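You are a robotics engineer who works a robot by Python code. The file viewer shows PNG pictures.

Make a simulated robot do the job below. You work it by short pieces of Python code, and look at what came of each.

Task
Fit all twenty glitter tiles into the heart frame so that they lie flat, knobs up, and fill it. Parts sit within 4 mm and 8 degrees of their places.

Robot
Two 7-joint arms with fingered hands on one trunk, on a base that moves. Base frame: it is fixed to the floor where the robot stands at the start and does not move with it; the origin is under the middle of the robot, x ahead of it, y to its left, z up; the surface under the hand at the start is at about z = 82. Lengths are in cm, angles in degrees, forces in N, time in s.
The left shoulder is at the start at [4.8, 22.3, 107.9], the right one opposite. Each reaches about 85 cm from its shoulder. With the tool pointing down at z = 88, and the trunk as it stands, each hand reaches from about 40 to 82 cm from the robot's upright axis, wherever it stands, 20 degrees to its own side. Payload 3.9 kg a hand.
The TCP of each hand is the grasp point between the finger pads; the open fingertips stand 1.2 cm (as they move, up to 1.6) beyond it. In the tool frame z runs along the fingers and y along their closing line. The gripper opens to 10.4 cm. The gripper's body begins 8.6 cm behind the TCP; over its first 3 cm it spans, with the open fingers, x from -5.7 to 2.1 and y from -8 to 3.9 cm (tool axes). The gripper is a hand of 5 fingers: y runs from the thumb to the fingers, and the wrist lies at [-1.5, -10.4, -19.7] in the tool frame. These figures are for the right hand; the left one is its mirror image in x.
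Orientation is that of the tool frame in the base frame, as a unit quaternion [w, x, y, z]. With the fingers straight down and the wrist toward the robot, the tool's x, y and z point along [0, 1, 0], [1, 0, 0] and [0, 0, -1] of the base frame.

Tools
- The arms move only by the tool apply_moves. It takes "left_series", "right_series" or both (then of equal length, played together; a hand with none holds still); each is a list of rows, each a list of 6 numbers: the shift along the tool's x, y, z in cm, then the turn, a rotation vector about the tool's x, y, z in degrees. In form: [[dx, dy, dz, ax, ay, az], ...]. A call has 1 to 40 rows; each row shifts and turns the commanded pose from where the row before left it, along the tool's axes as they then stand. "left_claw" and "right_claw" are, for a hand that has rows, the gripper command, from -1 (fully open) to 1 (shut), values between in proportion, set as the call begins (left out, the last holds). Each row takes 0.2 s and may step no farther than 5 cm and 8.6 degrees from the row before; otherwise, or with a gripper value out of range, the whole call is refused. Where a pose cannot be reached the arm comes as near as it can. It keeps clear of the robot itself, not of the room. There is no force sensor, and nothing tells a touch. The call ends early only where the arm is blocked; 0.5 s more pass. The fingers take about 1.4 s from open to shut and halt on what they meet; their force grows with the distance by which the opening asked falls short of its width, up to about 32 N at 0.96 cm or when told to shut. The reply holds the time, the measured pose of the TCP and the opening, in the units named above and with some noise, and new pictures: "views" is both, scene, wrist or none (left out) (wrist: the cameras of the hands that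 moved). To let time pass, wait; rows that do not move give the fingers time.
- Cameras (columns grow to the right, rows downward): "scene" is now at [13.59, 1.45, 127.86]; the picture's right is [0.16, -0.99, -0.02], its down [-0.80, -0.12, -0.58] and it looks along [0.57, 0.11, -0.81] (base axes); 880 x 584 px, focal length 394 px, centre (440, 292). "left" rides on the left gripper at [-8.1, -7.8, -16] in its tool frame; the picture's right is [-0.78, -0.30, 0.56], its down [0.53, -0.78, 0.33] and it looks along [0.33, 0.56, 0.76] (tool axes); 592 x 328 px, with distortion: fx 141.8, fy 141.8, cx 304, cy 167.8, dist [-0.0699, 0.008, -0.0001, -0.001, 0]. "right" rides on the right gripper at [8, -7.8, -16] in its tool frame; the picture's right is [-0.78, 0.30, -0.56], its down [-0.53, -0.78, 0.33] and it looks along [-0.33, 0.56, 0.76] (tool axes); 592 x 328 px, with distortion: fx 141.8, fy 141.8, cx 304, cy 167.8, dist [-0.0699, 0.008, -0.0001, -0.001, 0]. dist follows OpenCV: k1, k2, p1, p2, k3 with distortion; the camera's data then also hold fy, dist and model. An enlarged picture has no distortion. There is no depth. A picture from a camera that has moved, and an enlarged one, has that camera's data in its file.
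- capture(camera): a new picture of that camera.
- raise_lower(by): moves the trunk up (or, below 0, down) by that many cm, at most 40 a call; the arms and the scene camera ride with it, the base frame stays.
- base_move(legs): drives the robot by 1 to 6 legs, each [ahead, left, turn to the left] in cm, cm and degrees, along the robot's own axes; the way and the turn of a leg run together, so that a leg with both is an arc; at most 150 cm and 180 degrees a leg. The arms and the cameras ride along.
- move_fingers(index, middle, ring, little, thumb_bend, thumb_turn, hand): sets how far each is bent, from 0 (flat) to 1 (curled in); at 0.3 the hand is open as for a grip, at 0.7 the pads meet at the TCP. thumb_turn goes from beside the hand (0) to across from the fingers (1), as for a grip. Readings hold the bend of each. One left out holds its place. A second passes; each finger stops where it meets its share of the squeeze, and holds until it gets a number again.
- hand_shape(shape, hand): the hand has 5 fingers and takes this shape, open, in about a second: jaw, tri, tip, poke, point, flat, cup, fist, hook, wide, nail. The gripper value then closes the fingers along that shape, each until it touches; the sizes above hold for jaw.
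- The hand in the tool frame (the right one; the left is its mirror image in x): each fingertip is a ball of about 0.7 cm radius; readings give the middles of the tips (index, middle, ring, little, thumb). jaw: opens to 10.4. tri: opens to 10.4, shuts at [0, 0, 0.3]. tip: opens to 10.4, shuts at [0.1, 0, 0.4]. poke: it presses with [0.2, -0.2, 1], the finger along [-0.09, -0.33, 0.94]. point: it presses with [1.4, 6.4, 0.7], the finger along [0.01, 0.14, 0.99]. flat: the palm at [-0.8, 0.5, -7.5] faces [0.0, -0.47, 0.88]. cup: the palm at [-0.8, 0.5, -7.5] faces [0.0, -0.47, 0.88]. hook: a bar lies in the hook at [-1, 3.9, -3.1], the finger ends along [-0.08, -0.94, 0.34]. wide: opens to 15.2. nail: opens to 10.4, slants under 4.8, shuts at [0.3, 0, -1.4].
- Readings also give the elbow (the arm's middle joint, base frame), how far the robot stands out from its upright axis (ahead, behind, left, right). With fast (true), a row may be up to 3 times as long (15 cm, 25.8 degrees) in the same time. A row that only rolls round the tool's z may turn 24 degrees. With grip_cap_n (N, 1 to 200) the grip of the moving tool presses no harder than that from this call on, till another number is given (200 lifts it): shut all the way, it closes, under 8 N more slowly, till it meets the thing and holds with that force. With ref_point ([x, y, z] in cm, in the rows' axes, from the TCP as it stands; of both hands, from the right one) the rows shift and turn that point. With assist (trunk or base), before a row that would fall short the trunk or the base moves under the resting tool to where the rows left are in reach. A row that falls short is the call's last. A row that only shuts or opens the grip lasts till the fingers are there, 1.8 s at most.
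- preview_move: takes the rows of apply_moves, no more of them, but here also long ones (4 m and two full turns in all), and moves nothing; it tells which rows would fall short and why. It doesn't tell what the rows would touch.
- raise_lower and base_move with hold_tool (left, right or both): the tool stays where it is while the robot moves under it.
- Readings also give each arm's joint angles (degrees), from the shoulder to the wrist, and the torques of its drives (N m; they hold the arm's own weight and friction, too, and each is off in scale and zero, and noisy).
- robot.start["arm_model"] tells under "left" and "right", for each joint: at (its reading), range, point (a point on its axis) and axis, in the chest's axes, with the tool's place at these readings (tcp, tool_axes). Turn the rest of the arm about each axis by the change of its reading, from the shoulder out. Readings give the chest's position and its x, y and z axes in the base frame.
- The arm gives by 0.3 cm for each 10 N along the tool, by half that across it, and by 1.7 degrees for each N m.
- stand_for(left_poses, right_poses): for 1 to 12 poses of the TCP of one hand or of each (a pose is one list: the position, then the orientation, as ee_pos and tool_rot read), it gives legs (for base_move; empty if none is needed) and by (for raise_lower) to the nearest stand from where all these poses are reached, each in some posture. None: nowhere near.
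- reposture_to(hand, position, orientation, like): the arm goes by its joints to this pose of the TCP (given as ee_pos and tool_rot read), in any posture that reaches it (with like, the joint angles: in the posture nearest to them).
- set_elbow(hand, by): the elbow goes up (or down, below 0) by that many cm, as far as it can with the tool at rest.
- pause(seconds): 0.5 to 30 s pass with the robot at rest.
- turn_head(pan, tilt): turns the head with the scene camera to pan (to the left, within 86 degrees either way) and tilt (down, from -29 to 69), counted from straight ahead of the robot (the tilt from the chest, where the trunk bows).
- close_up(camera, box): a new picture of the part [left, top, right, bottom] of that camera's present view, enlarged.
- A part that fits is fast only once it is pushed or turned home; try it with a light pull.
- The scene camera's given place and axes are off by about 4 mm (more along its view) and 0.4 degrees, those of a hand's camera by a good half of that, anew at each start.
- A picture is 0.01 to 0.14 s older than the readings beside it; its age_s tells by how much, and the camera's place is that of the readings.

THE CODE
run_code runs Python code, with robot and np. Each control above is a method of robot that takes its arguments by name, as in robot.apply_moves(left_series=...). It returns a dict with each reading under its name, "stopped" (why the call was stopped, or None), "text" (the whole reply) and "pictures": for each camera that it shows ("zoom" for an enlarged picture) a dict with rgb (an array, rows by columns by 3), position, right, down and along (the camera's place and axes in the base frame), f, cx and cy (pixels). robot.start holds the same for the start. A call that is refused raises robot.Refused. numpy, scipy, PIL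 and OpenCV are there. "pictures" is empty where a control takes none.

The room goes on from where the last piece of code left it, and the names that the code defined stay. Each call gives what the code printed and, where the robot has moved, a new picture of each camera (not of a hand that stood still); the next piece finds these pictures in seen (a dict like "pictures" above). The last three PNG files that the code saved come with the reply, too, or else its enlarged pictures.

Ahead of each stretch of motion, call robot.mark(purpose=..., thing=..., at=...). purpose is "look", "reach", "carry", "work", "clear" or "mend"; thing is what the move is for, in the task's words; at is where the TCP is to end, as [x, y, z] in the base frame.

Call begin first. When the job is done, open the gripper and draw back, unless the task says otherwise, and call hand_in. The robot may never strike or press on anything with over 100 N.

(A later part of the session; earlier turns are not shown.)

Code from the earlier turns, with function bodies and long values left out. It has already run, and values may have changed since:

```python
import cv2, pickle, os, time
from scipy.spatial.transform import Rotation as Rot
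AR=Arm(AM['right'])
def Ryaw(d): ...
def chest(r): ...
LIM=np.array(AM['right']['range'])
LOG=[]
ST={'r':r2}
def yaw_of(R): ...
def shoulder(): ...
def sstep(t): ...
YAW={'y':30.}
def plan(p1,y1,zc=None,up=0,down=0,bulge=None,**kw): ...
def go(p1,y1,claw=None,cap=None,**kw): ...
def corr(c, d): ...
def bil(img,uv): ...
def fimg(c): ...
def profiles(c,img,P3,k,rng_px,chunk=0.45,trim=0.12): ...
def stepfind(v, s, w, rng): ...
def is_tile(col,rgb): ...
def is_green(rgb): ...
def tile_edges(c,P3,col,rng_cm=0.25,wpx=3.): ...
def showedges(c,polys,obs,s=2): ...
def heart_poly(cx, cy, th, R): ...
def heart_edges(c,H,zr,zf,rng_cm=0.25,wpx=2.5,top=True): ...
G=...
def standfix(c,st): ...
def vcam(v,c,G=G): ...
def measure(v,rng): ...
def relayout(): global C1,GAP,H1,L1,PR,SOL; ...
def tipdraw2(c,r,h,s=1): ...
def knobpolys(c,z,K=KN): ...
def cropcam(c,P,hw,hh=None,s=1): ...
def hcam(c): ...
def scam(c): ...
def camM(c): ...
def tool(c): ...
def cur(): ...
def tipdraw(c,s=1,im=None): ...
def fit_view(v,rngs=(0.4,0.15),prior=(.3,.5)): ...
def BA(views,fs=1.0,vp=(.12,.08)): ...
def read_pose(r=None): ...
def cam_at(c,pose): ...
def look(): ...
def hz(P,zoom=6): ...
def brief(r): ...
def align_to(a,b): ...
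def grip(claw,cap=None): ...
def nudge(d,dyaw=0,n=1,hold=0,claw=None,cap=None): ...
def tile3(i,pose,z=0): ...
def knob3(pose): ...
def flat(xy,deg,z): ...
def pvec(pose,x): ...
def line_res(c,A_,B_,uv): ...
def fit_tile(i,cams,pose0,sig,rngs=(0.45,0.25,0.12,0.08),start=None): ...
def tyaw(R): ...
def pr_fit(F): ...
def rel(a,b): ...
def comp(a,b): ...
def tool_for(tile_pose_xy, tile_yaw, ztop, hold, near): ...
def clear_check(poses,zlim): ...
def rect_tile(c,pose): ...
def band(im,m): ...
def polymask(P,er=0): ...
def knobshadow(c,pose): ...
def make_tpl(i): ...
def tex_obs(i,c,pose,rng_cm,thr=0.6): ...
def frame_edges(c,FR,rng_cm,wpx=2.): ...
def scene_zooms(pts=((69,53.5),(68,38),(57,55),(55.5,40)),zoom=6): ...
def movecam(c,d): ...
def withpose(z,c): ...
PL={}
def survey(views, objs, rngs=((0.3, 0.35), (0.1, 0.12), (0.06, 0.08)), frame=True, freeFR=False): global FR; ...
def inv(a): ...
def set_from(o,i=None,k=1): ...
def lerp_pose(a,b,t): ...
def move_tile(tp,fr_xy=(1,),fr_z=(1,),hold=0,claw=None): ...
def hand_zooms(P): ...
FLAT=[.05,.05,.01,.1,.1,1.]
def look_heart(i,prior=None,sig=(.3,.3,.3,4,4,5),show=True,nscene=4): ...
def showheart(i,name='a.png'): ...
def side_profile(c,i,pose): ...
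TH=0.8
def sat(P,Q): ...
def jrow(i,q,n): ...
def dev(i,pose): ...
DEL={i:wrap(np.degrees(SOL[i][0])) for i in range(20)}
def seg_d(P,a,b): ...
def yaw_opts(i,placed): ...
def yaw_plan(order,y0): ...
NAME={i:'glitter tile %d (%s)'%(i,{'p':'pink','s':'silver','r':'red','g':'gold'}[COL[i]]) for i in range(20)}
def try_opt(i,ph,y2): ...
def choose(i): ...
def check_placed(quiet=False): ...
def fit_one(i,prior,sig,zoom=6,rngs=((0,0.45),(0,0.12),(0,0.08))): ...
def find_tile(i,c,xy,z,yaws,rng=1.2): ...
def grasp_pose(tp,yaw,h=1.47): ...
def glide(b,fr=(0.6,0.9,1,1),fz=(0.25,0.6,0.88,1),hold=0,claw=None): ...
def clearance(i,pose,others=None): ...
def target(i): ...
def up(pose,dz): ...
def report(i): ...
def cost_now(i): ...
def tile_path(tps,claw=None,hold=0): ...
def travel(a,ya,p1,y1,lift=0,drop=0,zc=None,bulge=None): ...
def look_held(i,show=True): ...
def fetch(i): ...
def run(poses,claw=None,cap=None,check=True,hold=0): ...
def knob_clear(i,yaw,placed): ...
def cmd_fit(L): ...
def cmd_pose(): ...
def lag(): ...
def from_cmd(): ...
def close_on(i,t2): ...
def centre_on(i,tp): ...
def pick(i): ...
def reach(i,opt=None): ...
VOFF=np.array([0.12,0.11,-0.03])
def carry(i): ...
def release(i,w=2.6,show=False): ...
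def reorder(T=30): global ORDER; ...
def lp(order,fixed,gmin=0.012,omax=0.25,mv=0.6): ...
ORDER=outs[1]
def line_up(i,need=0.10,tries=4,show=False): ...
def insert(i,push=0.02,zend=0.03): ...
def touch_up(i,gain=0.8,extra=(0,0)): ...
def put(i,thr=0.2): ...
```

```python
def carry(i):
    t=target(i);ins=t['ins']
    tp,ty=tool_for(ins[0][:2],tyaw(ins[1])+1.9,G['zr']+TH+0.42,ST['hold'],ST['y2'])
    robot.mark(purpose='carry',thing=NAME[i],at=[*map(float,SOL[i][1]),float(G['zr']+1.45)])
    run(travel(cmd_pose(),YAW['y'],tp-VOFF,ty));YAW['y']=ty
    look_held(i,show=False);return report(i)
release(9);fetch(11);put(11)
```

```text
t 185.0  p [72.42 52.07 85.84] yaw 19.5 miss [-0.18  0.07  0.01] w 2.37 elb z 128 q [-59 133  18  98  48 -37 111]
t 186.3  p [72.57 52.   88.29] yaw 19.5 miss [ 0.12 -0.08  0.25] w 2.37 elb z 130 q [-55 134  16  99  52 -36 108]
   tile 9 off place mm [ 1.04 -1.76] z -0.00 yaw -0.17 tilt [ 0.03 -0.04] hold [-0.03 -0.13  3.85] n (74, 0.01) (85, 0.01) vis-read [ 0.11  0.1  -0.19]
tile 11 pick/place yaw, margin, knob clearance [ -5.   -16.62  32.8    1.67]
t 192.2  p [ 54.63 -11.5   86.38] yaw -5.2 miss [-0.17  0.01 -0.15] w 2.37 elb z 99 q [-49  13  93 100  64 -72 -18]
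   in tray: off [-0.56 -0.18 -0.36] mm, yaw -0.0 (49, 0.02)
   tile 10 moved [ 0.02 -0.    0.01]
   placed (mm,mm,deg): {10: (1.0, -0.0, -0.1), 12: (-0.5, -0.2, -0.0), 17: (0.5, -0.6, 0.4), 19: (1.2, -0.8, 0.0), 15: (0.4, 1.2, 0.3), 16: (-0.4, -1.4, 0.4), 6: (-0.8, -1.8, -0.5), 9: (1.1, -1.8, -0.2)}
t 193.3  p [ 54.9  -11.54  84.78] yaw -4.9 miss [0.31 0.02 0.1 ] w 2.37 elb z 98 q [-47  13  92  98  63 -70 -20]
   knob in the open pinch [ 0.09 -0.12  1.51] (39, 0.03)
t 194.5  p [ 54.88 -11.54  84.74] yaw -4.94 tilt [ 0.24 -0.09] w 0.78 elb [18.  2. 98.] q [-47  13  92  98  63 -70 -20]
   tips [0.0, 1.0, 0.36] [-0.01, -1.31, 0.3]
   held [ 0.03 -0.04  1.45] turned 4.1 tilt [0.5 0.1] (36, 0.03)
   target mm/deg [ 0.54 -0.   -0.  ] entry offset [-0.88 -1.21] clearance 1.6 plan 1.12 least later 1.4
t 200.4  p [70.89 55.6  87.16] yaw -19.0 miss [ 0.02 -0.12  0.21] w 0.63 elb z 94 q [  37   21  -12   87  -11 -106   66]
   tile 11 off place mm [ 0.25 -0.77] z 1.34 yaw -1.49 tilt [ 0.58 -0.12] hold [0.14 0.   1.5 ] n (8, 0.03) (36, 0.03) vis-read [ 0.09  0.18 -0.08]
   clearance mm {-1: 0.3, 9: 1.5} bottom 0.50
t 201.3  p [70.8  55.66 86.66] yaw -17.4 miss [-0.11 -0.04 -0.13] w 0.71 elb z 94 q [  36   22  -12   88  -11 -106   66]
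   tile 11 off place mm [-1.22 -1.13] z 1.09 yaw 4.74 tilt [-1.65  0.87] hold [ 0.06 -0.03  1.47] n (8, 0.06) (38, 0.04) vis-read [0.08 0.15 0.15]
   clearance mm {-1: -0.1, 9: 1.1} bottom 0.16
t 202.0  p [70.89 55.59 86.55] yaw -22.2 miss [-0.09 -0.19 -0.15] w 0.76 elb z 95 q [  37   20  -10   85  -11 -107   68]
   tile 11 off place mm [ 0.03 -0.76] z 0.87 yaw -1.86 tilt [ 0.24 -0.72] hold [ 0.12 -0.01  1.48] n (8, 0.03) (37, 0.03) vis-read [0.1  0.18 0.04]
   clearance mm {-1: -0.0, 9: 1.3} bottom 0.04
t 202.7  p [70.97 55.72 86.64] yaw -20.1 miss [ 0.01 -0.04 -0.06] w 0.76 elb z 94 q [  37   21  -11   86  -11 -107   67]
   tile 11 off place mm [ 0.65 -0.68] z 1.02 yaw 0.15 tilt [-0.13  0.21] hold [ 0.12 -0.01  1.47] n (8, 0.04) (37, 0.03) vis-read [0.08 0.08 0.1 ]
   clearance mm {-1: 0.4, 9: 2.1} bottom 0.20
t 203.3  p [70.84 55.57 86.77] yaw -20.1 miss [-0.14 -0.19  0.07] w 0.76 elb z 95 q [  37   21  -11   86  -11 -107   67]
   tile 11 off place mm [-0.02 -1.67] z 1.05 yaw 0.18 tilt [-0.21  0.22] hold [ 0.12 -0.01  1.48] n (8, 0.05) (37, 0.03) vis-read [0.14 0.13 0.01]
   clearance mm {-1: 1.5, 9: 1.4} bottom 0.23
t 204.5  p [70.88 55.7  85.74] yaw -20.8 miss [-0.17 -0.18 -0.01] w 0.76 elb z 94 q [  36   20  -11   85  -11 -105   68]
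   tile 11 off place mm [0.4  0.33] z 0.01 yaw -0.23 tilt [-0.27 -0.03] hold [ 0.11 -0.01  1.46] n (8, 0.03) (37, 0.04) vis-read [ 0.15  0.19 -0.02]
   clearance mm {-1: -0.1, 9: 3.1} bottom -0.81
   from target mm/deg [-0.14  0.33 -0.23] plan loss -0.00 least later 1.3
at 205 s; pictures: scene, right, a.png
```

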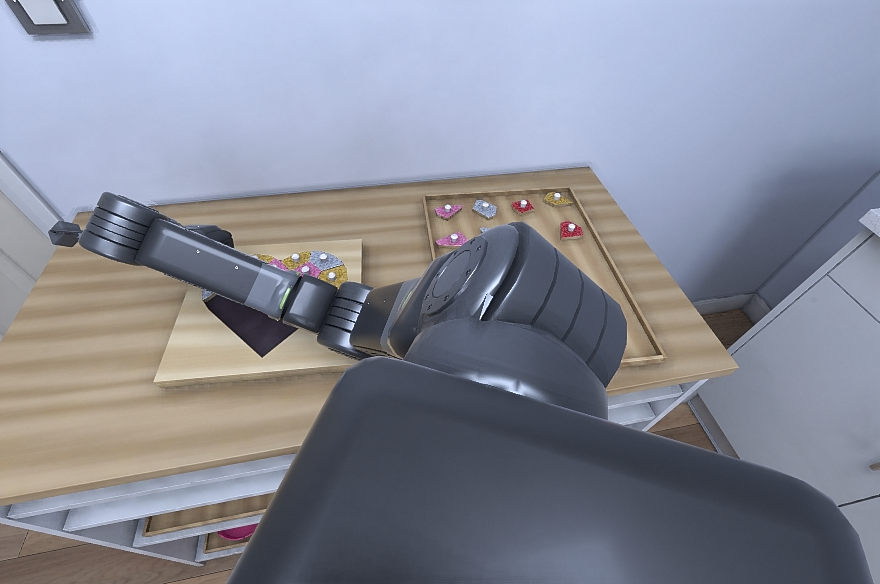

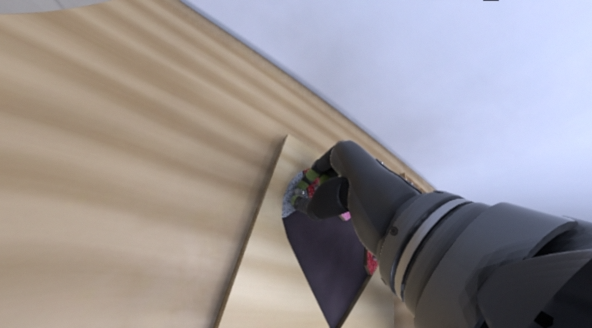

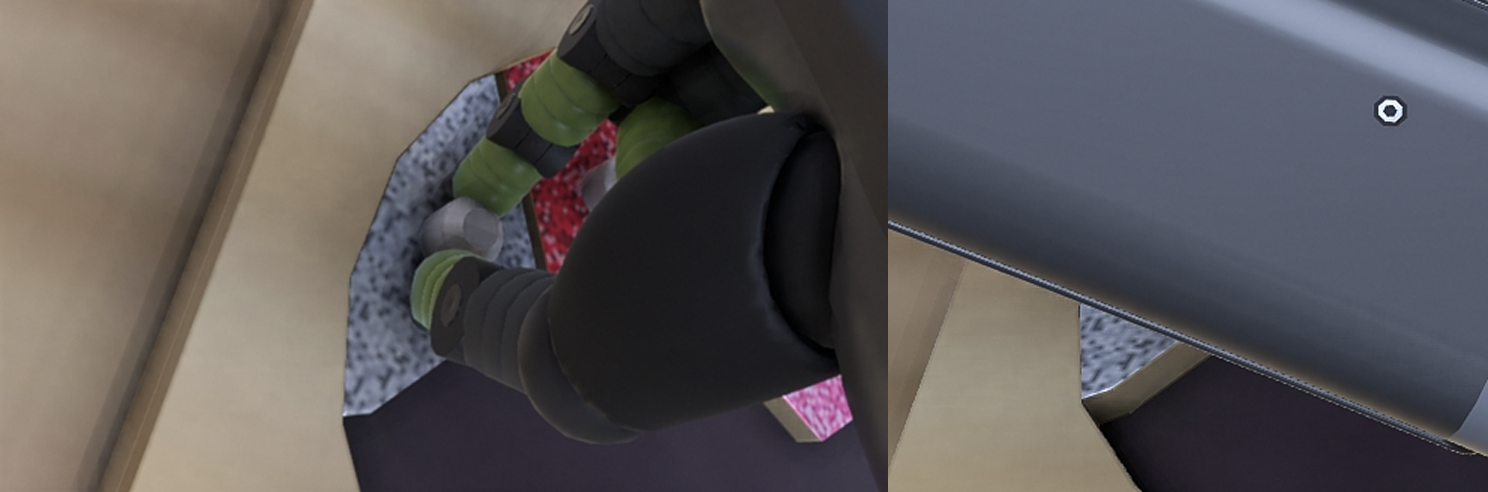

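```python
release(11,show=True)
print(ST['r']['right_elbow'])
def sim(q0,poses,ch,W=np.ones(7),k0=0.0,qn=None):
    cp,cR=ch;q=np.radians(q0);E=[];lo,hi=AR.lim[:,0],AR.lim[:,1]
    p_,R_=AR.fk(q);off=cR.T@(poses[0][0]-cp)-p_
    for a,b in zip(poses[:-1],poses[1:]):
        for t in (0.5,1):
            p,R=lerp_pose(a,b,t);p=cR.T@(p-cp)-off;R=cR.T@R
            for it in range(3):
                pp,RR,P,A_=AR.fk(q,True);e=np.r_[p-pp,20*Rot.from_matrix(R@RR.T).as_rotvec()];J=np.vstack([np.cross(A_,pp-P).T,20*A_.T]);w=W.copy()
                for __ in range(3):
                    Jp=(w[:,None]*J.T)@np.linalg.inv((J*w)@J.T+0.05*np.eye(6));dq=Jp@e
                    if k0 and it==0: dq+=(np.eye(7)-Jp@J)@(k0*(w>0)*(qn-q))
                    bad=((q+dq<lo)|(q+dq>hi))&(w>0)
                    if not bad.any():break
                    w[bad]=0
                q=np.clip(q+dq,lo,hi)
        E.append(cp+cR@AR.fk(q,True)[2][3])
    return np.degrees(q),np.array(E)
MOV=[]
for a,b in zip(LOG[:-1],LOG[1:]):
    if b[0] is None or len(a)<3 or np.linalg.norm(a[2][0]-b[2][0])<15: continue
    MOV.append((a,b))
for a,b in MOV:
    ya,yb=yaw_of(a[2][1]),yaw_of(b[2][1]);ya+=360*(ya<-160);yb+=360*(yb<-160)
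    ps=travel(a[2],ya,b[2][0],yb);q,E=sim(a[1]['right_joint angles'],ps,chest(a[1]))
    print(round(ya),round(yb),'real',np.round(b[1]['right_elbow']),'sim',E[-1].round(),'min z %.0f'%E[:,2].min(),(q-b[1]['right_joint angles']).round())
```

```text
t 206.6  p [70.92 55.62 85.87] yaw -20.8 miss [-0.11 -0.27  0.04] w 2.63 elb z 94 q [  36   20  -11   85  -11 -105   68]
t 207.9  p [70.92 55.61 88.03] yaw -20.8 miss [ 0.01 -0.01 -0.04] w 2.5 elb z 95 q [  38   21  -10   86  -11 -108   66]
   tile 11 off place mm [0.77 0.12] z 0.00 yaw -0.42 tilt [-0.14 -0.02] hold [0.14 0.07 3.78] n (27, 0.02) (53, 0.02) vis-read [0.12 0.23 0.  ]
[46.88, 34.11, 95.04]
-20 68 real [ 53.  11. 128.] sim [ 54.  11. 128.] min z 128 [-3.  0.  3. -1. -1.  0.  2.]
69 145 real [ 46.   3. 131.] sim [ 46.   3. 131.] min z 127 [ 0.  0.  0.  0. -0. -0.  1.]
145 25 real [ 54.  18. 133.] sim [ 53.  11. 130.] min z 130 [ 16. -11. -12.  -2.  -4.  11.  -2.]
18 145 real [ 47.   4. 132.] sim [ 46.   3. 131.] min z 131 [ 2. -0. -1.  0. -1.  0.  1.]
145 161 real [ 54.  13. 109.] sim [ 54.  13. 108.] min z 108 [-1. -1.  3. -1. -1.  1.  0.]
165 115 real [ 37.  -0. 135.] sim [ 38.   0. 135.] min z 109 [-2. -0. -0. -0.  3. -0. -3.]
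115 64 real [ 55.  17. 130.] sim [ 55.  17. 130.] min z 130 [-1. -0.  1. -1. -3.  0.  2.]
at 208 s; pictures: scene, right, a.png
```

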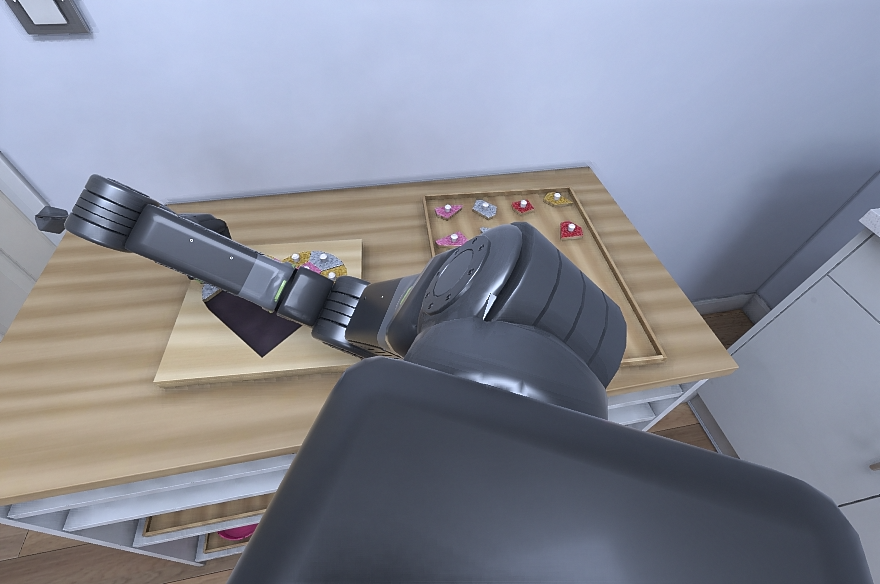

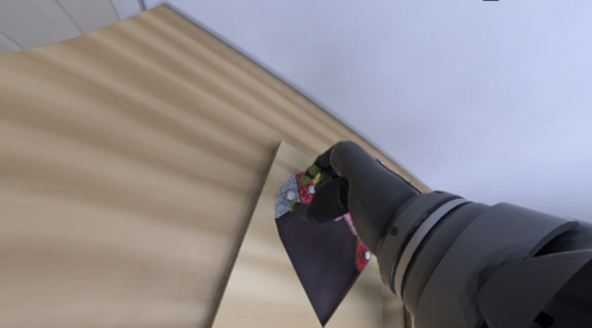

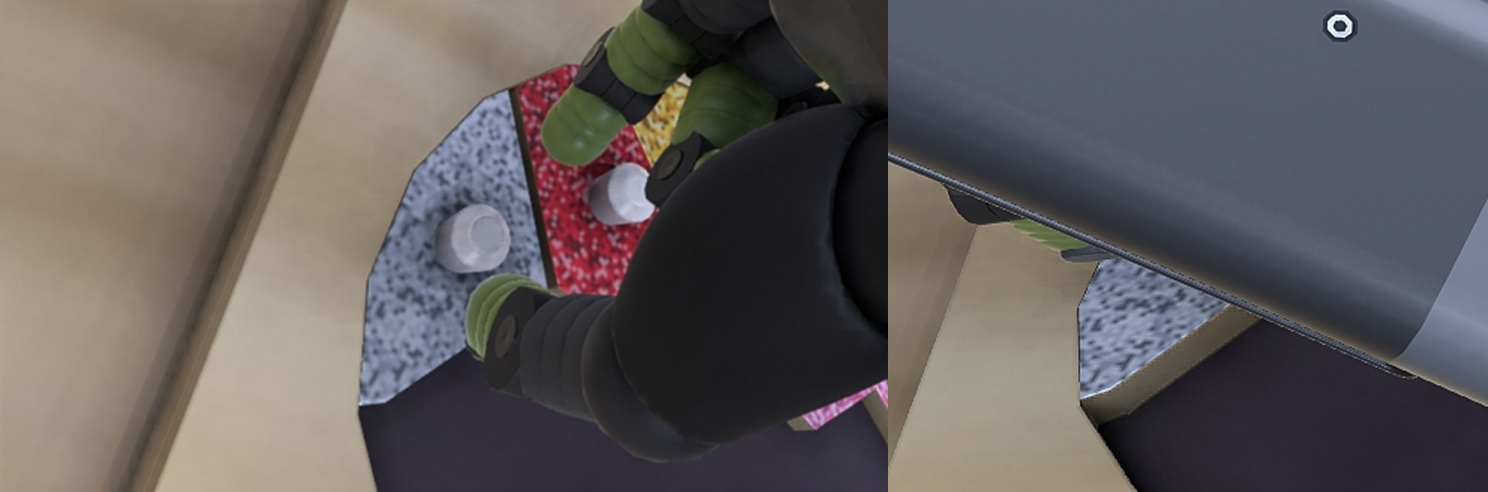

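```python
def simq(q0,poses,ch):
    cp,cR=ch;q=np.radians(q0);E=[];Q=[]
    p_,R_=AR.fk(q);off=cR.T@(poses[0][0]-cp)-p_
    for a,b in zip(poses[:-1],poses[1:]):
        for t in (0.5,1):
            p,R=lerp_pose(a,b,t);p=cR.T@(p-cp)-off;R=cR.T@R
            for it in range(2):
                pp,RR,P,A_=AR.fk(q,True);e=np.r_[p-pp,20*Rot.from_matrix(R@RR.T).as_rotvec()];J=np.vstack([np.cross(A_,pp-P).T,20*A_.T])
                q=q+J.T@np.linalg.solve(J@J.T+0.05*np.eye(6),e)
        E.append(cp+cR@P[3]);Q.append(np.degrees(q))
    return np.array(Q),np.array(E)
def sim_opt(i,ph,y2,q0,start,y0):
    a=travel(start,y0,[*C1[i],G['zt']+3.2],ph);g=(np.r_[C1[i],G['zt']+1.5],Ryaw(ph))
    b=travel(g,ph,[*SOL[i][1],G['zr']+2.65],y2);e=(np.r_[SOL[i][1],G['zr']+1.45],Ryaw(y2));e2=up(e,2.4)
    Q,E=simq(q0,a+b+[e,e2],chest(ST['r']))
    m=np.minimum(Q-LIM[:,0],LIM[:,1]-Q);m[:,3]=np.minimum(Q[:,3]-15,2.5*(144-Q[:,3]))
    return dict(m=m.min(),j=m.min(0).argmin()+1,ez=E[:,2].min(),q=Q[-1],E=E[-1],end=e2,n=len(a)+len(b),qp=Q[len(a)-1],ep=E[len(a)-1])
l=[x for x in LOG if abs(x[1]['t']-186.3)<0.06]
Q,E=simq([-55,134,16,99,52,-36,108],travel((np.array([72.57,52,88.29]),Ryaw(19.5)),19.5,[*C1[11],86.5],-5),chest(ST['r']));print(Q.min(0).round(),Q.max(0).round())
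q0=ST['r']['right_joint angles']
for o_ in sorted(yaw_opts(3,list(PL)),key=lambda t:(t[2]-t[1],t[1]))[::2]:
    s=sim_opt(3,o_[1],o_[2],q0,cur(),YAW['y']);print(np.round(o_,1),'margin %.0f j%d elbow min %.0f'%(s['m'],s['j'],s['ez']),s['qp'].round(),s['q'].round(),s['E'].round())
```

```text
[ -53.  113. -125.  100.  -30.  -45.  107.] [ 69. 150.  15. 130.  55.   8. 138.]
[ 299.5 -110.   114.5   15.9    2. ] margin -7 j6 elbow min 93 [ -2.  60.  68.  39. -14. -91.  83.] [ 37.  44. -10.  75.  77. -91. -61.] [ 53.  24. 100.]
[ 265.1 -100.   124.5   24.9    1.7] margin -5 j6 elbow min 93 [ -8.  55.  71.  48. -11. -90.  74.] [ 41.  43. -13.  69.  79. -96. -72.] [ 53.  25. 101.]
[239.9 -90.  134.5  31.6   1.3] margin -3 j6 elbow min 93 [-12.  52.  73.  55.  -7. -87.  66.] [  46.   42.  -17.   63.   81. -101.  -82.] [ 54.  27. 102.]
[248.8 -80.  144.5  29.7   1. ] margin -2 j6 elbow min 93 [-16.  49.  76.  60.  -2. -83.  57.] [  51.   41.  -21.   57.   81. -105.  -92.] [ 55.  29. 103.]
[275.6 -70.  154.5  23.4   0.8] margin -0 j6 elbow min 93 [-19.  47.  78.  64.   3. -79.  48.] [  55.   39.  -25.   51.   80. -110. -102.] [ 55.  31. 104.]
[301.9 -60.  164.5  17.2   0.8] margin 0 j6 elbow min 93 [-22.  45.  80.  66.   9. -75.  38.] [  59.   37.  -29.   45.   78. -114. -112.] [ 55.  32. 106.]
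at 208 s; pictures: none, as the robot has not moved
```

```python
def raise_elbow(q0,by):
    cp,cR=chest(ST['r']);q=np.radians(q0);p0,R0,P,_=AR.fk(q,True);z0=(cR@P[3])[2]
    for k in range(600):
        pp,RR,P,A_=AR.fk(q,True);z=(cR@P[3])[2]
        if abs(z-z0-by)<0.3:break
        J=np.vstack([np.cross(A_,pp-P).T,20*A_.T]);n=np.linalg.svd(J)[2][-1]
        gz=(np.cross(A_[:3],P[3]-P[:3])@cR[2])@n[:3];q=q+0.015*n*np.sign(gz*by)+np.linalg.pinv(J)@np.r_[p0-pp,20*Rot.from_matrix(R0@RR.T).as_rotvec()]
    return np.degrees(q)
def beam(order,q0,start,y0,width=3,nopt=9):
    B=[(0,np.array(q0,float),start,y0,[])]
    for i in order:
        ops=[]
        for o_ in yaw_opts(i,[j for j in ORDER[:ORDER.index(i)]]):
            if o_[4]>0.15 and all(abs(o_[1]-x[1])>12 or abs(o_[2]-x[2])>12 for x in ops): ops.append(o_)
        N_=[]
        for c,q,st,y,path in B:
            for o_ in ops[:nopt]:
                s=sim_opt(i,o_[1],o_[2],q,st,y)
                cc=c+s['n']+3*max(0,14-s['m'])+30*(s['m']<2)+3*max(0,101-s['ez'])+40*max(0,0.5-o_[4])
                N_.append((cc,s['q'],s['end'],o_[2],path+[(i,o_[1],round(o_[2]),round(s['m']),int(s['j']),round(s['ez']),round(s['E'][2]),round(o_[4],1))]))
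        B=sorted(N_,key=lambda t:t[0])[:width]
    return B[0]
rest=[j for j in ORDER if j not in PL];t0=time.time()
for by in (12,22):
    q1=raise_elbow(q0,by);b=beam(rest[:6],q1,cur(),YAW['y'],2,7);print(by,q1.round(),round(b[0]),time.time()-t0)
    for x in b[4]: print('   ',tuple(float(v) for v in x))
```

```text
12 [  59.   47.  -60.   87.   33. -102.  100.] 520 15.777840852737427
    (3.0, -100.0, 125.0, -1.0, 1.0, 107.0, 127.0, 1.7)
    (1.0, -100.0, 103.0, 5.0, 1.0, 122.0, 130.0, 1.1)
    (7.0, -85.0, 54.0, 15.0, 2.0, 117.0, 118.0, 1.1)
    (5.0, 30.0, -44.0, 14.0, 2.0, 116.0, 119.0, 2.0)
    (14.0, 60.0, 57.0, 6.0, 2.0, 115.0, 118.0, 2.0)
    (18.0, -135.0, 35.0, -3.0, 2.0, 116.0, 117.0, 2.0)
22 [  88.   50. -104.   87.   55.  -87.  115.] 414 29.68955707550049
    (3.0, -85.0, 140.0, 20.0, 2.0, 114.0, 115.0, 1.2)
    (1.0, -25.0, 178.0, 20.0, 6.0, 116.0, 117.0, 1.1)
    (7.0, -40.0, 99.0, 9.0, 2.0, 117.0, 133.0, 0.6)
    (5.0, 120.0, 46.0, 11.0, 2.0, 118.0, 119.0, 0.4)
    (14.0, 115.0, 112.0, 18.0, 2.0, 120.0, 133.0, 1.3)
    (18.0, -120.0, 50.0, 0.0, 7.0, 116.0, 117.0, 2.0)
at 208 s; pictures: none, as the robot has not moved
```

```python
robot.mark(purpose='reach',thing=NAME[3],at=[*map(float,C1[3]),float(G['zt']+1.5)])
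r=robot.set_elbow(hand='right',by=22);ST['r']=r;look();brief(r);print('lag',lag())
def choose(i):
    rest=[i]+[j for j in ORDER if j not in PL and j!=i]
    b=beam(rest[:3],ST['r']['right_joint angles'],cur(),YAW['y'],4,10);x=b[4][0]
    y2=x[1]+[D for D in (DEL[i],DEL[i]+360,DEL[i]-360) if abs(x[1]+D-x[2])<1][0]
    ok,txt=try_opt(i,x[1],y2);print('plan (tile, pick, place, margin, joint, elbow min, elbow end, knobs)',[tuple(float(v) for v in t) for t in b[4]])
    if not ok or x[3]<2 or x[5]<99: raise RuntimeError(txt)
    return x[1],y2
check_placed();print(choose(3))
```

```text
t 210.6  p [70.99 55.77 88.04] yaw -20.78 tilt [-1.25  0.81] w 2.5 elb [ 58.  29. 117.] q [  89   49 -105   87   56  -87  116]
lag [0.1  0.04 0.08]
   tile 10 moved [-0.02  0.   -0.02]
   tile 12 moved [-0.02  0.    0.  ]
   tile 17 moved [-0.02  0.   -0.01]
   tile 19 moved [-0.02  0.01 -0.11]
   tile 16 moved [-0.02  0.    0.08]
   tile 6 moved [-0.03  0.   -0.08]
   tile 9 moved [-0.02 -0.   -0.07]
   placed (mm,mm,deg): {10: (0.7, 0.0, -0.1), 12: (-0.7, -0.2, -0.1), 17: (0.2, -0.7, 0.3), 19: (1.0, -0.8, 0.0), 15: (0.3, 1.2, 0.3), 16: (-0.6, -1.4, 0.4), 6: (-1.0, -1.8, -0.5), 9: (1.0, -1.8, -0.2), 11: (0.7, 0.1, -0.5)}
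plan (tile, pick, place, margin, joint, elbow min, elbow end, knobs) [(3.0, -100.0, 125.0, 19.0, 3.0, 114.0, 115.0, 1.7), (1.0, -25.0, 178.0, 20.0, 6.0, 115.0, 117.0, 1.1), (7.0, 25.0, 164.0, 7.0, 2.0, 115.0, 118.0, 1.2)]
(np.float64(-100.0), np.float64(124.54705173367631))
at 211 s; pictures: scene, 1007_zoom.png, 1008_zoom.png, 1009_zoom.png
```

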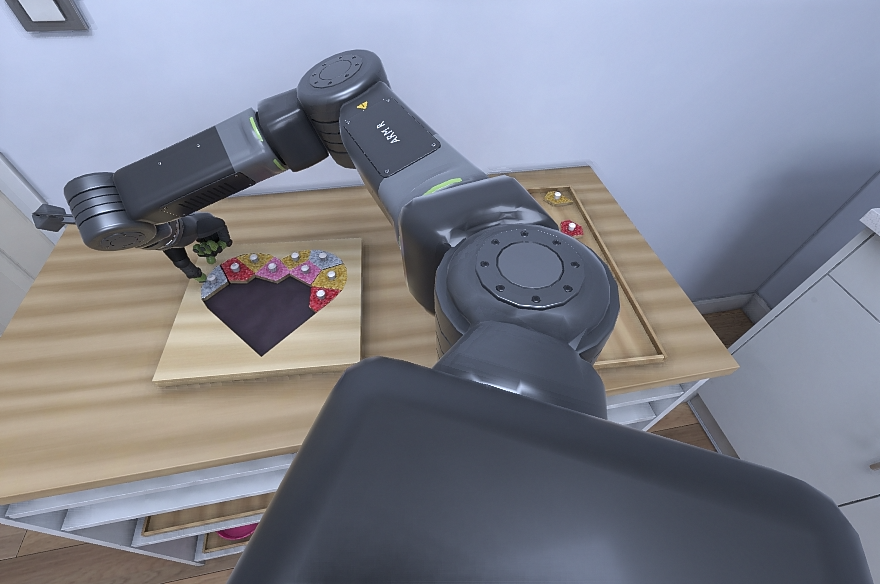

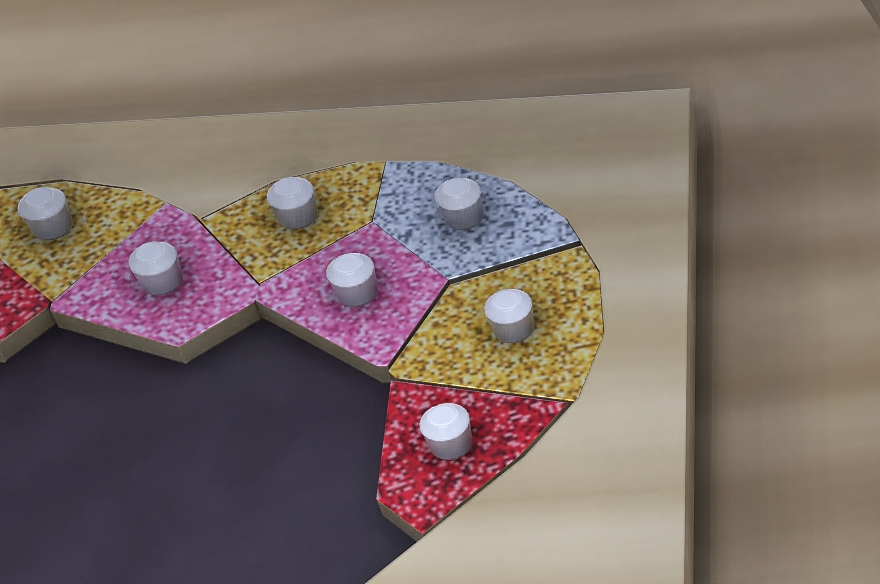

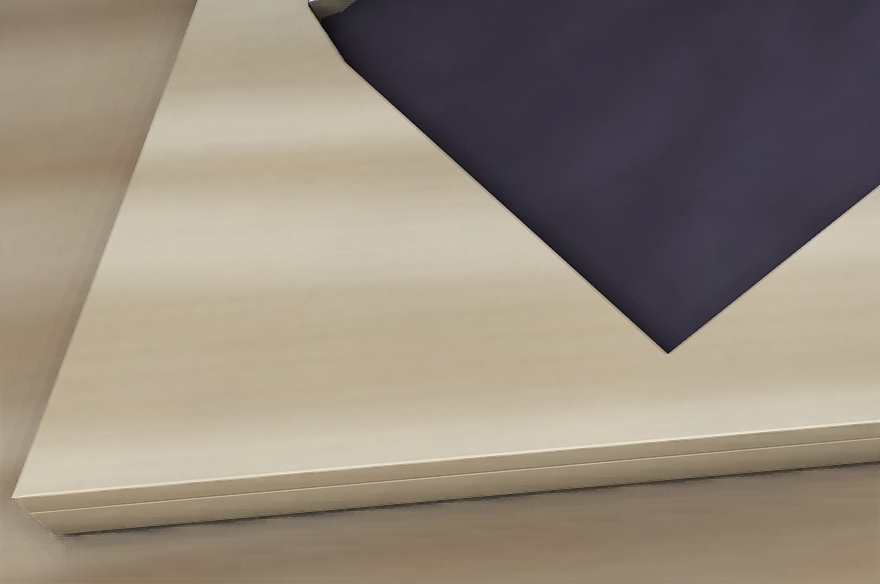

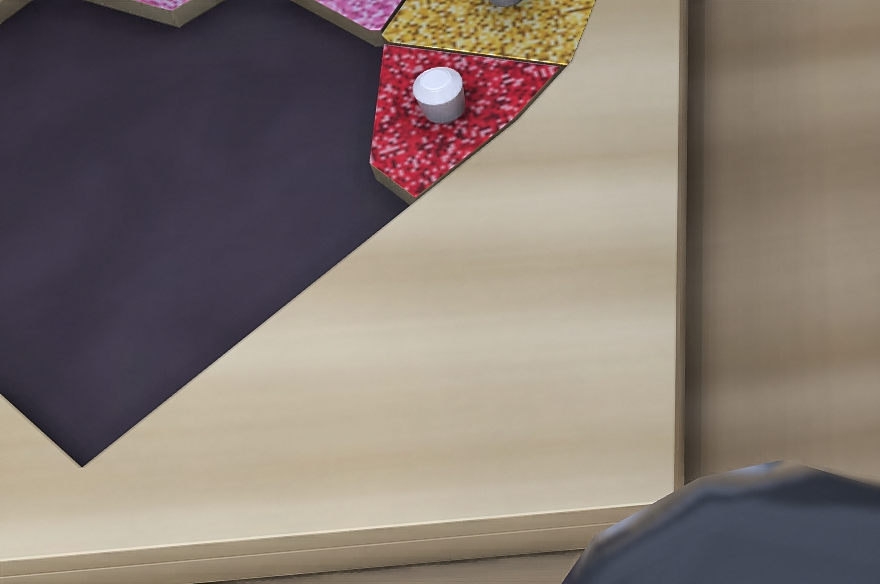

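```python
_yo=yaw_opts
def yaw_opts(i,placed): return [o_ for o_ in _yo(i,placed) if i>3 or -106<o_[1]<90]
def check_placed(quiet=False):
    SS=scene_zooms();vs=dict(c=scam(SS[0]),ims=SS,sig=[.15]*3+[.1]*3)
    o=survey([vs],{j:(PL[j],FLAT) for j in PL});ST['os']=o;ST['SS']=SS;bad=False
    for j in PL:
        st=o['st'].get((0,j))
        if st is None or st[0]<12 or st[1]>0.15: print('   tile',j,'seen poorly',st);bad=True
        if np.linalg.norm(o['d'][j][:2])>0.04 or abs(o['d'][j][5])>0.5: print('   tile',j,'moved',o['d'][j][[0,1,5]])
        PL[j]=flat(o['pose'][j][0][:2],tyaw(o['pose'][j][1]),G['zr'])
    if not quiet: print('   placed (mm,mm,deg):',{j:tuple(float(x) for x in np.round(dev(j,PL[j])*[10,10,1],1)) for j in PL})
    if bad: raise RuntimeError('a placed tile is seen poorly')
fetch(3);put(3)
```

```text
plan (tile, pick, place, margin, joint, elbow min, elbow end, knobs) [(3.0, -100.0, 125.0, 19.0, 3.0, 114.0, 115.0, 1.7), (1.0, -25.0, 178.0, 20.0, 6.0, 115.0, 117.0, 1.1), (7.0, 25.0, 164.0, 7.0, 2.0, 115.0, 118.0, 1.2)]
t 215.8  p [ 73.5  -16.04  86.57] yaw -100.0 miss [0.08 0.1  0.04] w 2.5 elb z 117 q [  92  106 -120   51   70  -74  106]
   in tray: off [-1.06  0.41  1.32] mm, yaw 0.0 (40, 0.03)
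   placed (mm,mm,deg): {10: (1.0, 0.0, -0.1), 12: (-0.5, -0.2, -0.0), 17: (0.4, -0.6, 0.4), 19: (1.2, -0.8, 0.0), 15: (0.4, 1.2, 0.3), 16: (-0.5, -1.4, 0.4), 6: (-0.8, -1.8, -0.5), 9: (1.1, -1.7, -0.2), 11: (0.8, 0.1, -0.5)}
t 217.0  p [ 73.26 -16.1   84.89] yaw -99.9 miss [-0.07 -0.11 -0.09] w 2.5 elb z 117 q [  93  105 -124   51   73  -71  107]
   knob in the open pinch [0.04 0.07 1.48] (32, 0.04)
t 218.5  p [ 73.23 -16.13  84.9 ] yaw -99.98 tilt [ 0. -0.] w 0.93 elb [ 46.   0. 117.] q [  93  105 -124   51   73  -71  107]
   tips [0.07, 1.19, 0.47] [0.08, -1.18, 0.35]
   held [0.08 0.1  1.49] turned -0.2 tilt [0.29 0.58] (25, 0.03)
   target mm/deg [ 1.7   0.02 -0.  ] entry offset [-2.  0.] clearance 2.1 plan 1.04 least later 1.3
t 226.8  p [67.94 53.32 86.84] yaw 126.3 miss [ 0.02 -0.04 -0.14] w 0.96 elb z 114 q [ 77  61 -89  67 126 -66 -81]
   tile 3 off place mm [-0.51 -1.36] z 1.15 yaw -0.63 tilt [ 0.61 -0.18] hold [0.13 0.1  1.47] n (28, 0.04) (27, 0.05) vis-read [0.12 0.05 0.02]
   clearance mm {9: 2.9, 11: 2.7} bottom 0.33
t 228.4  p [68.22 53.49 85.86] yaw 127.3 miss [-0.06 -0.03  0.12] w 0.97 elb z 113 q [ 76  59 -89  65 126 -66 -83]
   tile 11 moved [0.03 0.01 0.42]
   tile 3 off place mm [2.06 0.57] z 0.06 yaw -0.59 tilt [1.19 0.9 ] hold [0.19 0.1  1.47] n (28, 0.04) (28, 0.03) vis-read [ 0.13  0.11 -0.09]
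   clearance mm {9: 1.2, 11: -0.2} bottom -0.79
   from target mm/deg [ 0.36  0.55 -0.59] plan loss -0.01 least later 1.3
at 228 s; pictures: scene, right, a.png
```

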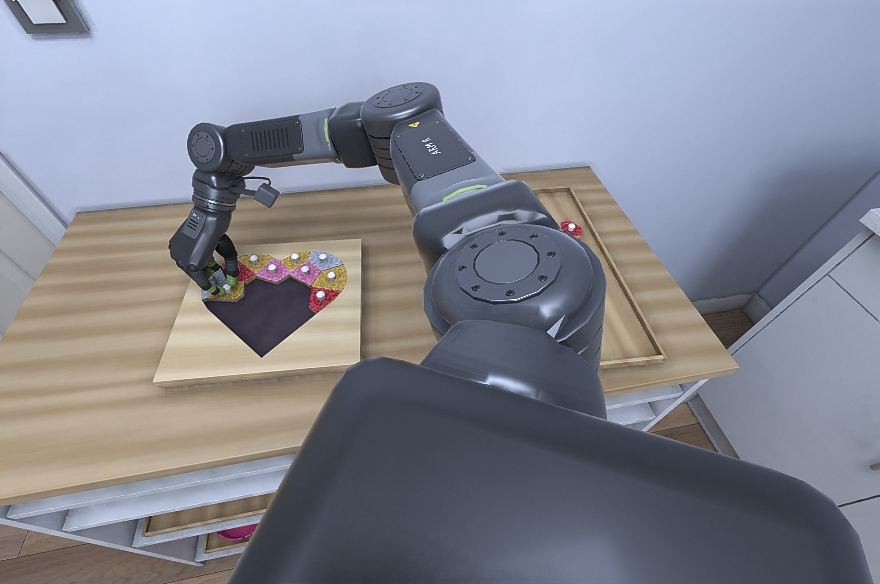

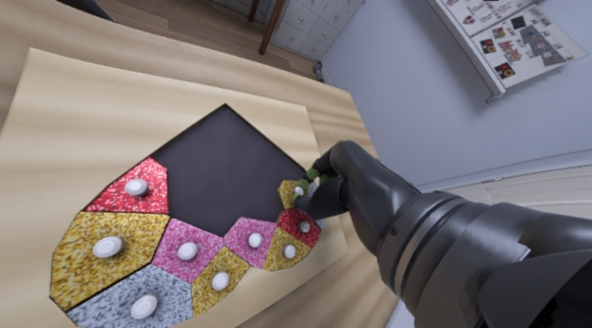

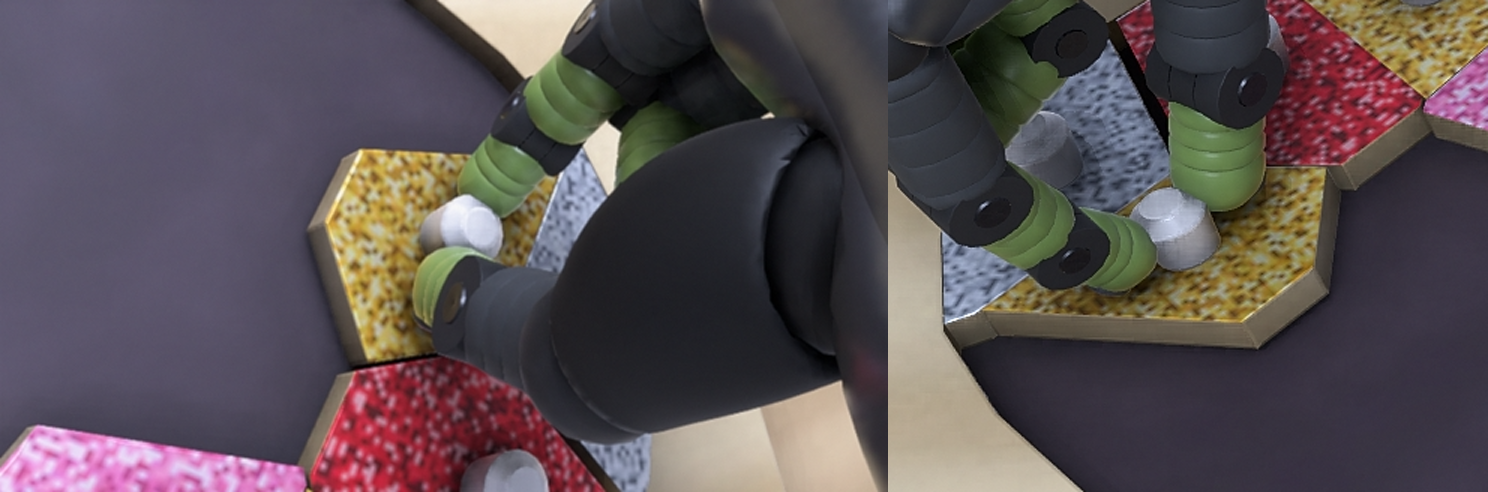

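```python
release(3);fetch(1);put(1)
```

```text
t 230.3  p [68.19 53.4  85.78] yaw 127.3 miss [-0.16 -0.2  -0.05] w 2.51 elb z 114 q [ 76  59 -89  65 126 -66 -83]
t 231.6  p [68.17 53.71 88.13] yaw 127.3 miss [0.04 0.23 0.15] w 2.51 elb z 115 q [ 80  60 -90  67 126 -68 -81]
   tile 3 off place mm [1.94 0.6 ] z 0.00 yaw -0.60 tilt [ 0.04 -0.08] hold [0.26 0.02 3.9 ] n (49, 0.02) (45, 0.02) vis-read [0.16 0.02 0.02]
plan (tile, pick, place, margin, joint, elbow min, elbow end, knobs) [(1.0, -90.0, 113.0, 26.0, 6.0, 115.0, 116.0, 0.8), (7.0, -115.0, 24.0, 16.0, 2.0, 114.0, 118.0, 0.9), (5.0, 60.0, -14.0, 13.0, 2.0, 113.0, 117.0, 0.9)]
t 239.2  p [75.44  0.73 86.4 ] yaw -90.2 miss [-0.11 -0.02 -0.13] w 2.5 elb z 118 q [  84  102 -108   77   64  -84  124]
   in tray: off [-2.4  -1.02  0.01] mm, yaw -0.1 (54, 0.01)
   placed (mm,mm,deg): {10: (1.0, -0.0, -0.1), 12: (-0.6, -0.2, -0.0), 17: (0.4, -0.6, 0.3), 19: (1.2, -0.8, 0.0), 15: (0.4, 1.2, 0.3), 16: (-0.4, -1.4, 0.4), 6: (-0.7, -1.8, -0.5), 9: (1.2, -1.7, -0.2), 11: (1.0, 0.2, -0.1), 3: (2.0, 0.6, -0.6)}
t 240.3  p [75.21  0.52 84.79] yaw -90.2 miss [ 0.02 -0.14  0.07] w 2.51 elb z 119 q [  83  101 -110   76   66  -81  125]
   knob in the open pinch [ 0.22 -0.11  1.44] (56, 0.03)
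t 241.0  p [75.52  0.74 84.76] yaw -89.7 miss [ 0.13  0.08 -0.09] w 2.51 elb z 118 q [  83  101 -110   76   66  -81  125]
   knob in the open pinch [-0.04  0.02  1.46] (51, 0.03)
t 242.6  p [75.47  0.79 84.75] yaw -89.66 tilt [ 0.   -0.11] w 0.95 elb [ 48.   2. 118.] q [  82  101 -110   76   66  -81  125]
   tips [0.11, 1.01, 0.36] [0.03, -1.28, 0.37]
   held [-0.05 -0.    1.41] turned 4.8 tilt [ 0.73 -0.43] (36, 0.04)
   target mm/deg [ 0.85 -0.54  0.  ] entry offset [-2.6  0. ] clearance 2.5 plan 0.97 least later 1.4
t 250.2  p [67.02 48.39 86.83] yaw 110.8 miss [ 0.11 -0.04 -0.08] w 0.95 elb z 115 q [ 75  74 -90  84 122 -53 -66]
   tile 1 off place mm [-1.17 -1.8 ] z 1.27 yaw -0.07 tilt [-1.08  0.31] hold [-0.04 -0.01  1.38] n (40, 0.03) (41, 0.02) vis-read [0.08 0.03 0.07]
   clearance mm {16: 1.0, 9: 2.6, 3: 3.7} bottom 0.42
t 250.9  p [66.87 48.39 86.7 ] yaw 110.9 miss [-0.24 -0.14  0.02] w 0.95 elb z 116 q [ 74  73 -90  83 124 -53 -67]
   tile 1 off place mm [-1.99 -0.55] z 1.09 yaw -0.02 tilt [-0.07 -0.08] hold [-0.04 -0.01  1.38] n (39, 0.02) (41, 0.03) vis-read [0.17 0.15 0.02]
   clearance mm {16: 2.6, 9: 2.6, 3: 2.5} bottom 0.28
t 252.3  p [67.24 48.49 85.59] yaw 110.9 miss [-0.1  -0.05 -0.07] w 0.95 elb z 115 q [ 73  72 -90  81 124 -53 -69]
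   tile 1 off place mm [ 1.02 -0.14] z 0.01 yaw -0.21 tilt [0.03 0.02] hold [-0.02 -0.01  1.38] n (40, 0.02) (41, 0.03) vis-read [0.11 0.1  0.04]
   clearance mm {16: 0.4, 6: 3.8, 9: 0.0, 3: 1.7} bottom -0.79
   from target mm/deg [ 0.17  0.39 -0.21] plan loss 0.01 least later 1.4
at 252 s; pictures: scene, right, a.png
```

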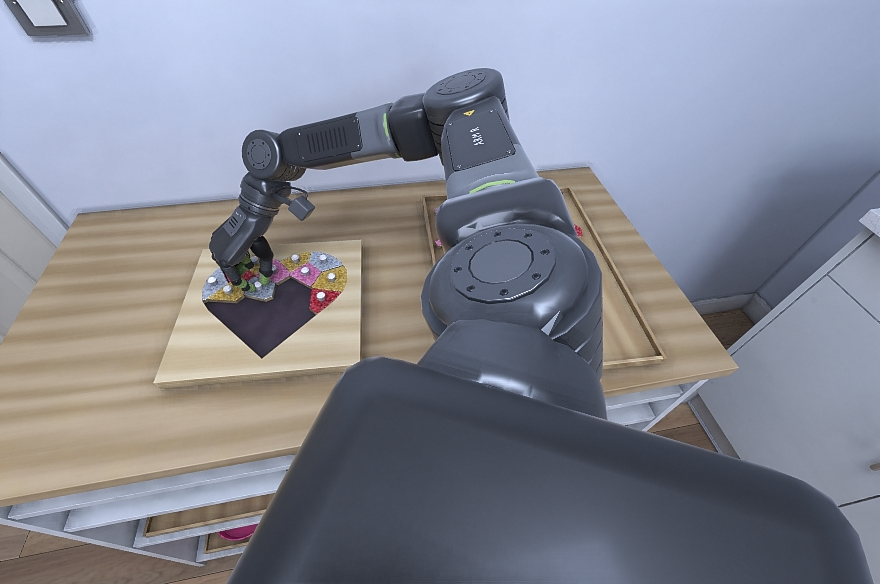

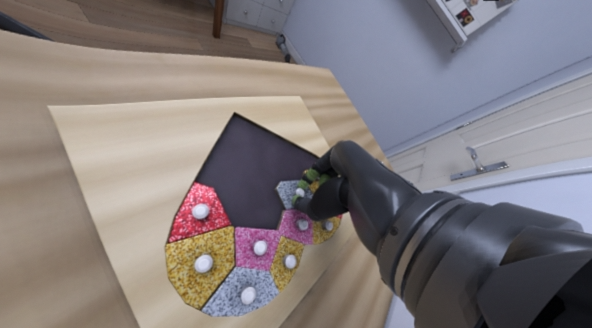

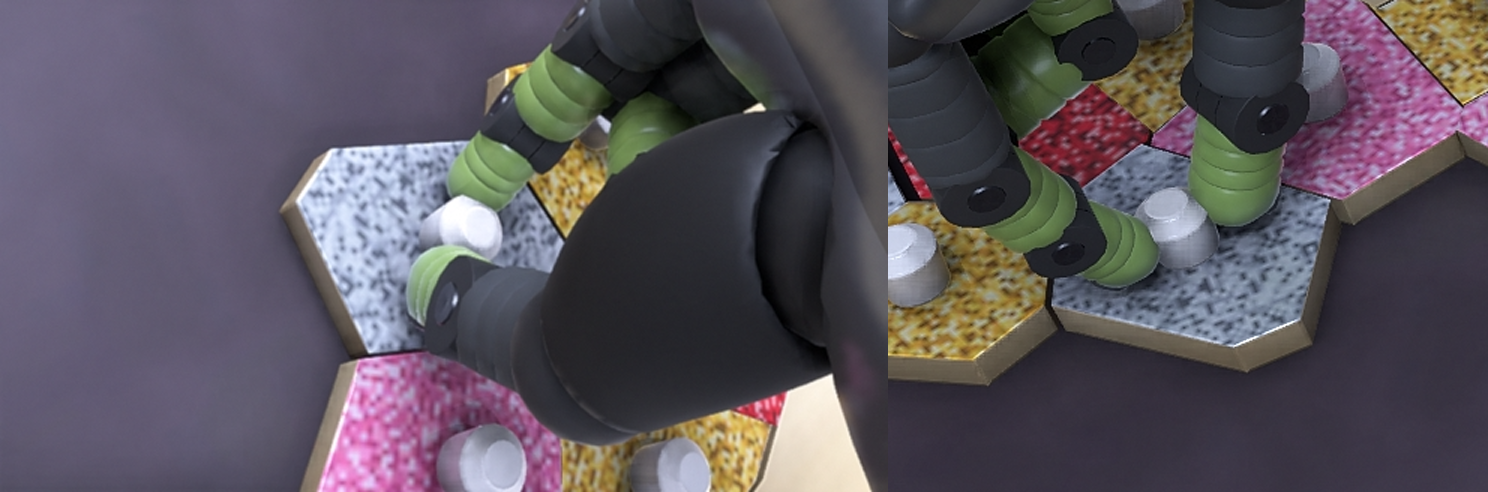

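```python
def beam(order,q0,start,y0,width=3,nopt=9):
    B=[(0,np.array(q0,float),start,y0,[])]
    for n,i in enumerate(order):
        ops=[]
        for o_ in yaw_opts(i,list(PL)+order[:n]):
            if o_[4]>0.2 and all(abs(o_[1]-x[1])>12 or abs(o_[2]-x[2])>12 for x in ops): ops.append(o_)
        N_=[]
        for c,q,st,y,path in B:
            for o_ in ops[:nopt]:
                s=sim_opt(i,o_[1],o_[2],q,st,y)
                cc=c+s['n']+2.5*max(0,10-s['m'])+30*(s['m']<3)+3*max(0,101-s['ez'])+40*max(0,0.5-o_[4])
                N_.append((cc,s['q'],s['end'],o_[2],path+[(i,o_[1],round(o_[2]),round(s['m']),int(s['j']),round(s['ez']),round(s['E'][2]),round(o_[4],1))]))
        B=sorted(N_,key=lambda t:t[0])[:width]
    return B[0]
release(1);fetch(7);put(7)
```

```text
t 254.3  p [67.28 48.58 85.87] yaw 110.7 miss [-0.07 -0.01  0.04] w 2.73 elb z 115 q [ 73  72 -89  81 124 -53 -68]
t 255.6  p [67.26 48.65 88.03] yaw 110.7 miss [-0.03  0.08 -0.04] w 2.73 elb z 115 q [ 75  74 -88  82 123 -55 -66]
   tile 1 off place mm [ 1.11 -0.31] z 0.00 yaw -0.18 tilt [ 0.02 -0.07] hold [ 0.03 -0.11  3.79] n (72, 0.02) (59, 0.02) vis-read [0.15 0.01 0.01]
plan (tile, pick, place, margin, joint, elbow min, elbow end, knobs) [(7.0, 25.0, 164.0, 8.0, 2.0, 116.0, 116.0, 1.2), (5.0, 120.0, 46.0, 19.0, 5.0, 117.0, 119.0, 0.4), (14.0, 115.0, 112.0, 12.0, 2.0, 119.0, 135.0, 1.3)]
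t 260.6  p [ 63.16 -13.43  86.71] yaw 25.1 miss [-0.12  0.04  0.18] w 2.73 elb z 118 q [  90  138 -115   68  139  -46  -69]
   in tray: off [-1.59 -0.18  0.92] mm, yaw 0.0 (59, 0.02)
   placed (mm,mm,deg): {10: (0.9, -0.0, -0.1), 12: (-0.6, -0.2, -0.1), 17: (0.4, -0.6, 0.4), 19: (1.2, -0.8, 0.0), 15: (0.3, 1.2, 0.3), 16: (-0.4, -1.4, 0.3), 6: (-0.8, -1.8, -0.5), 9: (1.1, -1.7, -0.1), 11: (1.0, 0.2, -0.1), 3: (2.0, 0.6, -0.6), 1: (1.2, -0.3, -0.2)}
t 261.7  p [ 63.25 -13.57  84.98] yaw 25.1 miss [ 0.23 -0.07 -0.06] w 2.73 elb z 117 q [  94  138 -118   66  139  -46  -70]
   knob in the open pinch [0.09 0.12 1.52] (55, 0.02)
t 263.4  p [ 63.25 -13.58  85.  ] yaw 25.07 tilt [0. 0.] w 0.79 elb [ 29.  -7. 117.] q [  94  138 -118   66  139  -46  -70]
   tips [0.12, 0.99, 0.47] [0.02, -1.55, 0.27]
   held [ 0.16 -0.14  1.53] turned 3.2 tilt [-0.24 -0.2 ] (46, 0.02)
   target mm/deg [ 0.25 -0.82  0.27] entry offset [-1.9  -0.62] clearance 2.2 plan 0.93 least later 1.4
t 269.6  p [65.28 44.03 86.85] yaw 162.3 miss [-0.12  0.18 -0.18] w 0.0 elb z 116 q [  83   65 -101   70  128  -85 -114]
Traceback (most recent call last):
  File "code83", line 16, in <module>
    release(1);fetch(7);put(7)
               ~~~~~^^^
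  File "code62", line 13, in fetch
    reach(i);check_placed();pick(i);carry(i)
                                    ~~~~~^^^
  File "code76", line 7, in carry
    look_held(i,show=False);return report(i)
    ~~~~~~~~~^^^^^^^^^^^^^^
  File "code59", line 41, in look_held
    if st[0]<10: raise RuntimeError('held tile not seen')
                 ^^^^^^^^^^^^^^^^^^^^^^^^^^^^^^^^^^^^^^^^
RuntimeError: held tile not seen
at 270 s; pictures: scene, right, 1156_zoom.png, 1159_zoom.png, 1163_zoom.png
```

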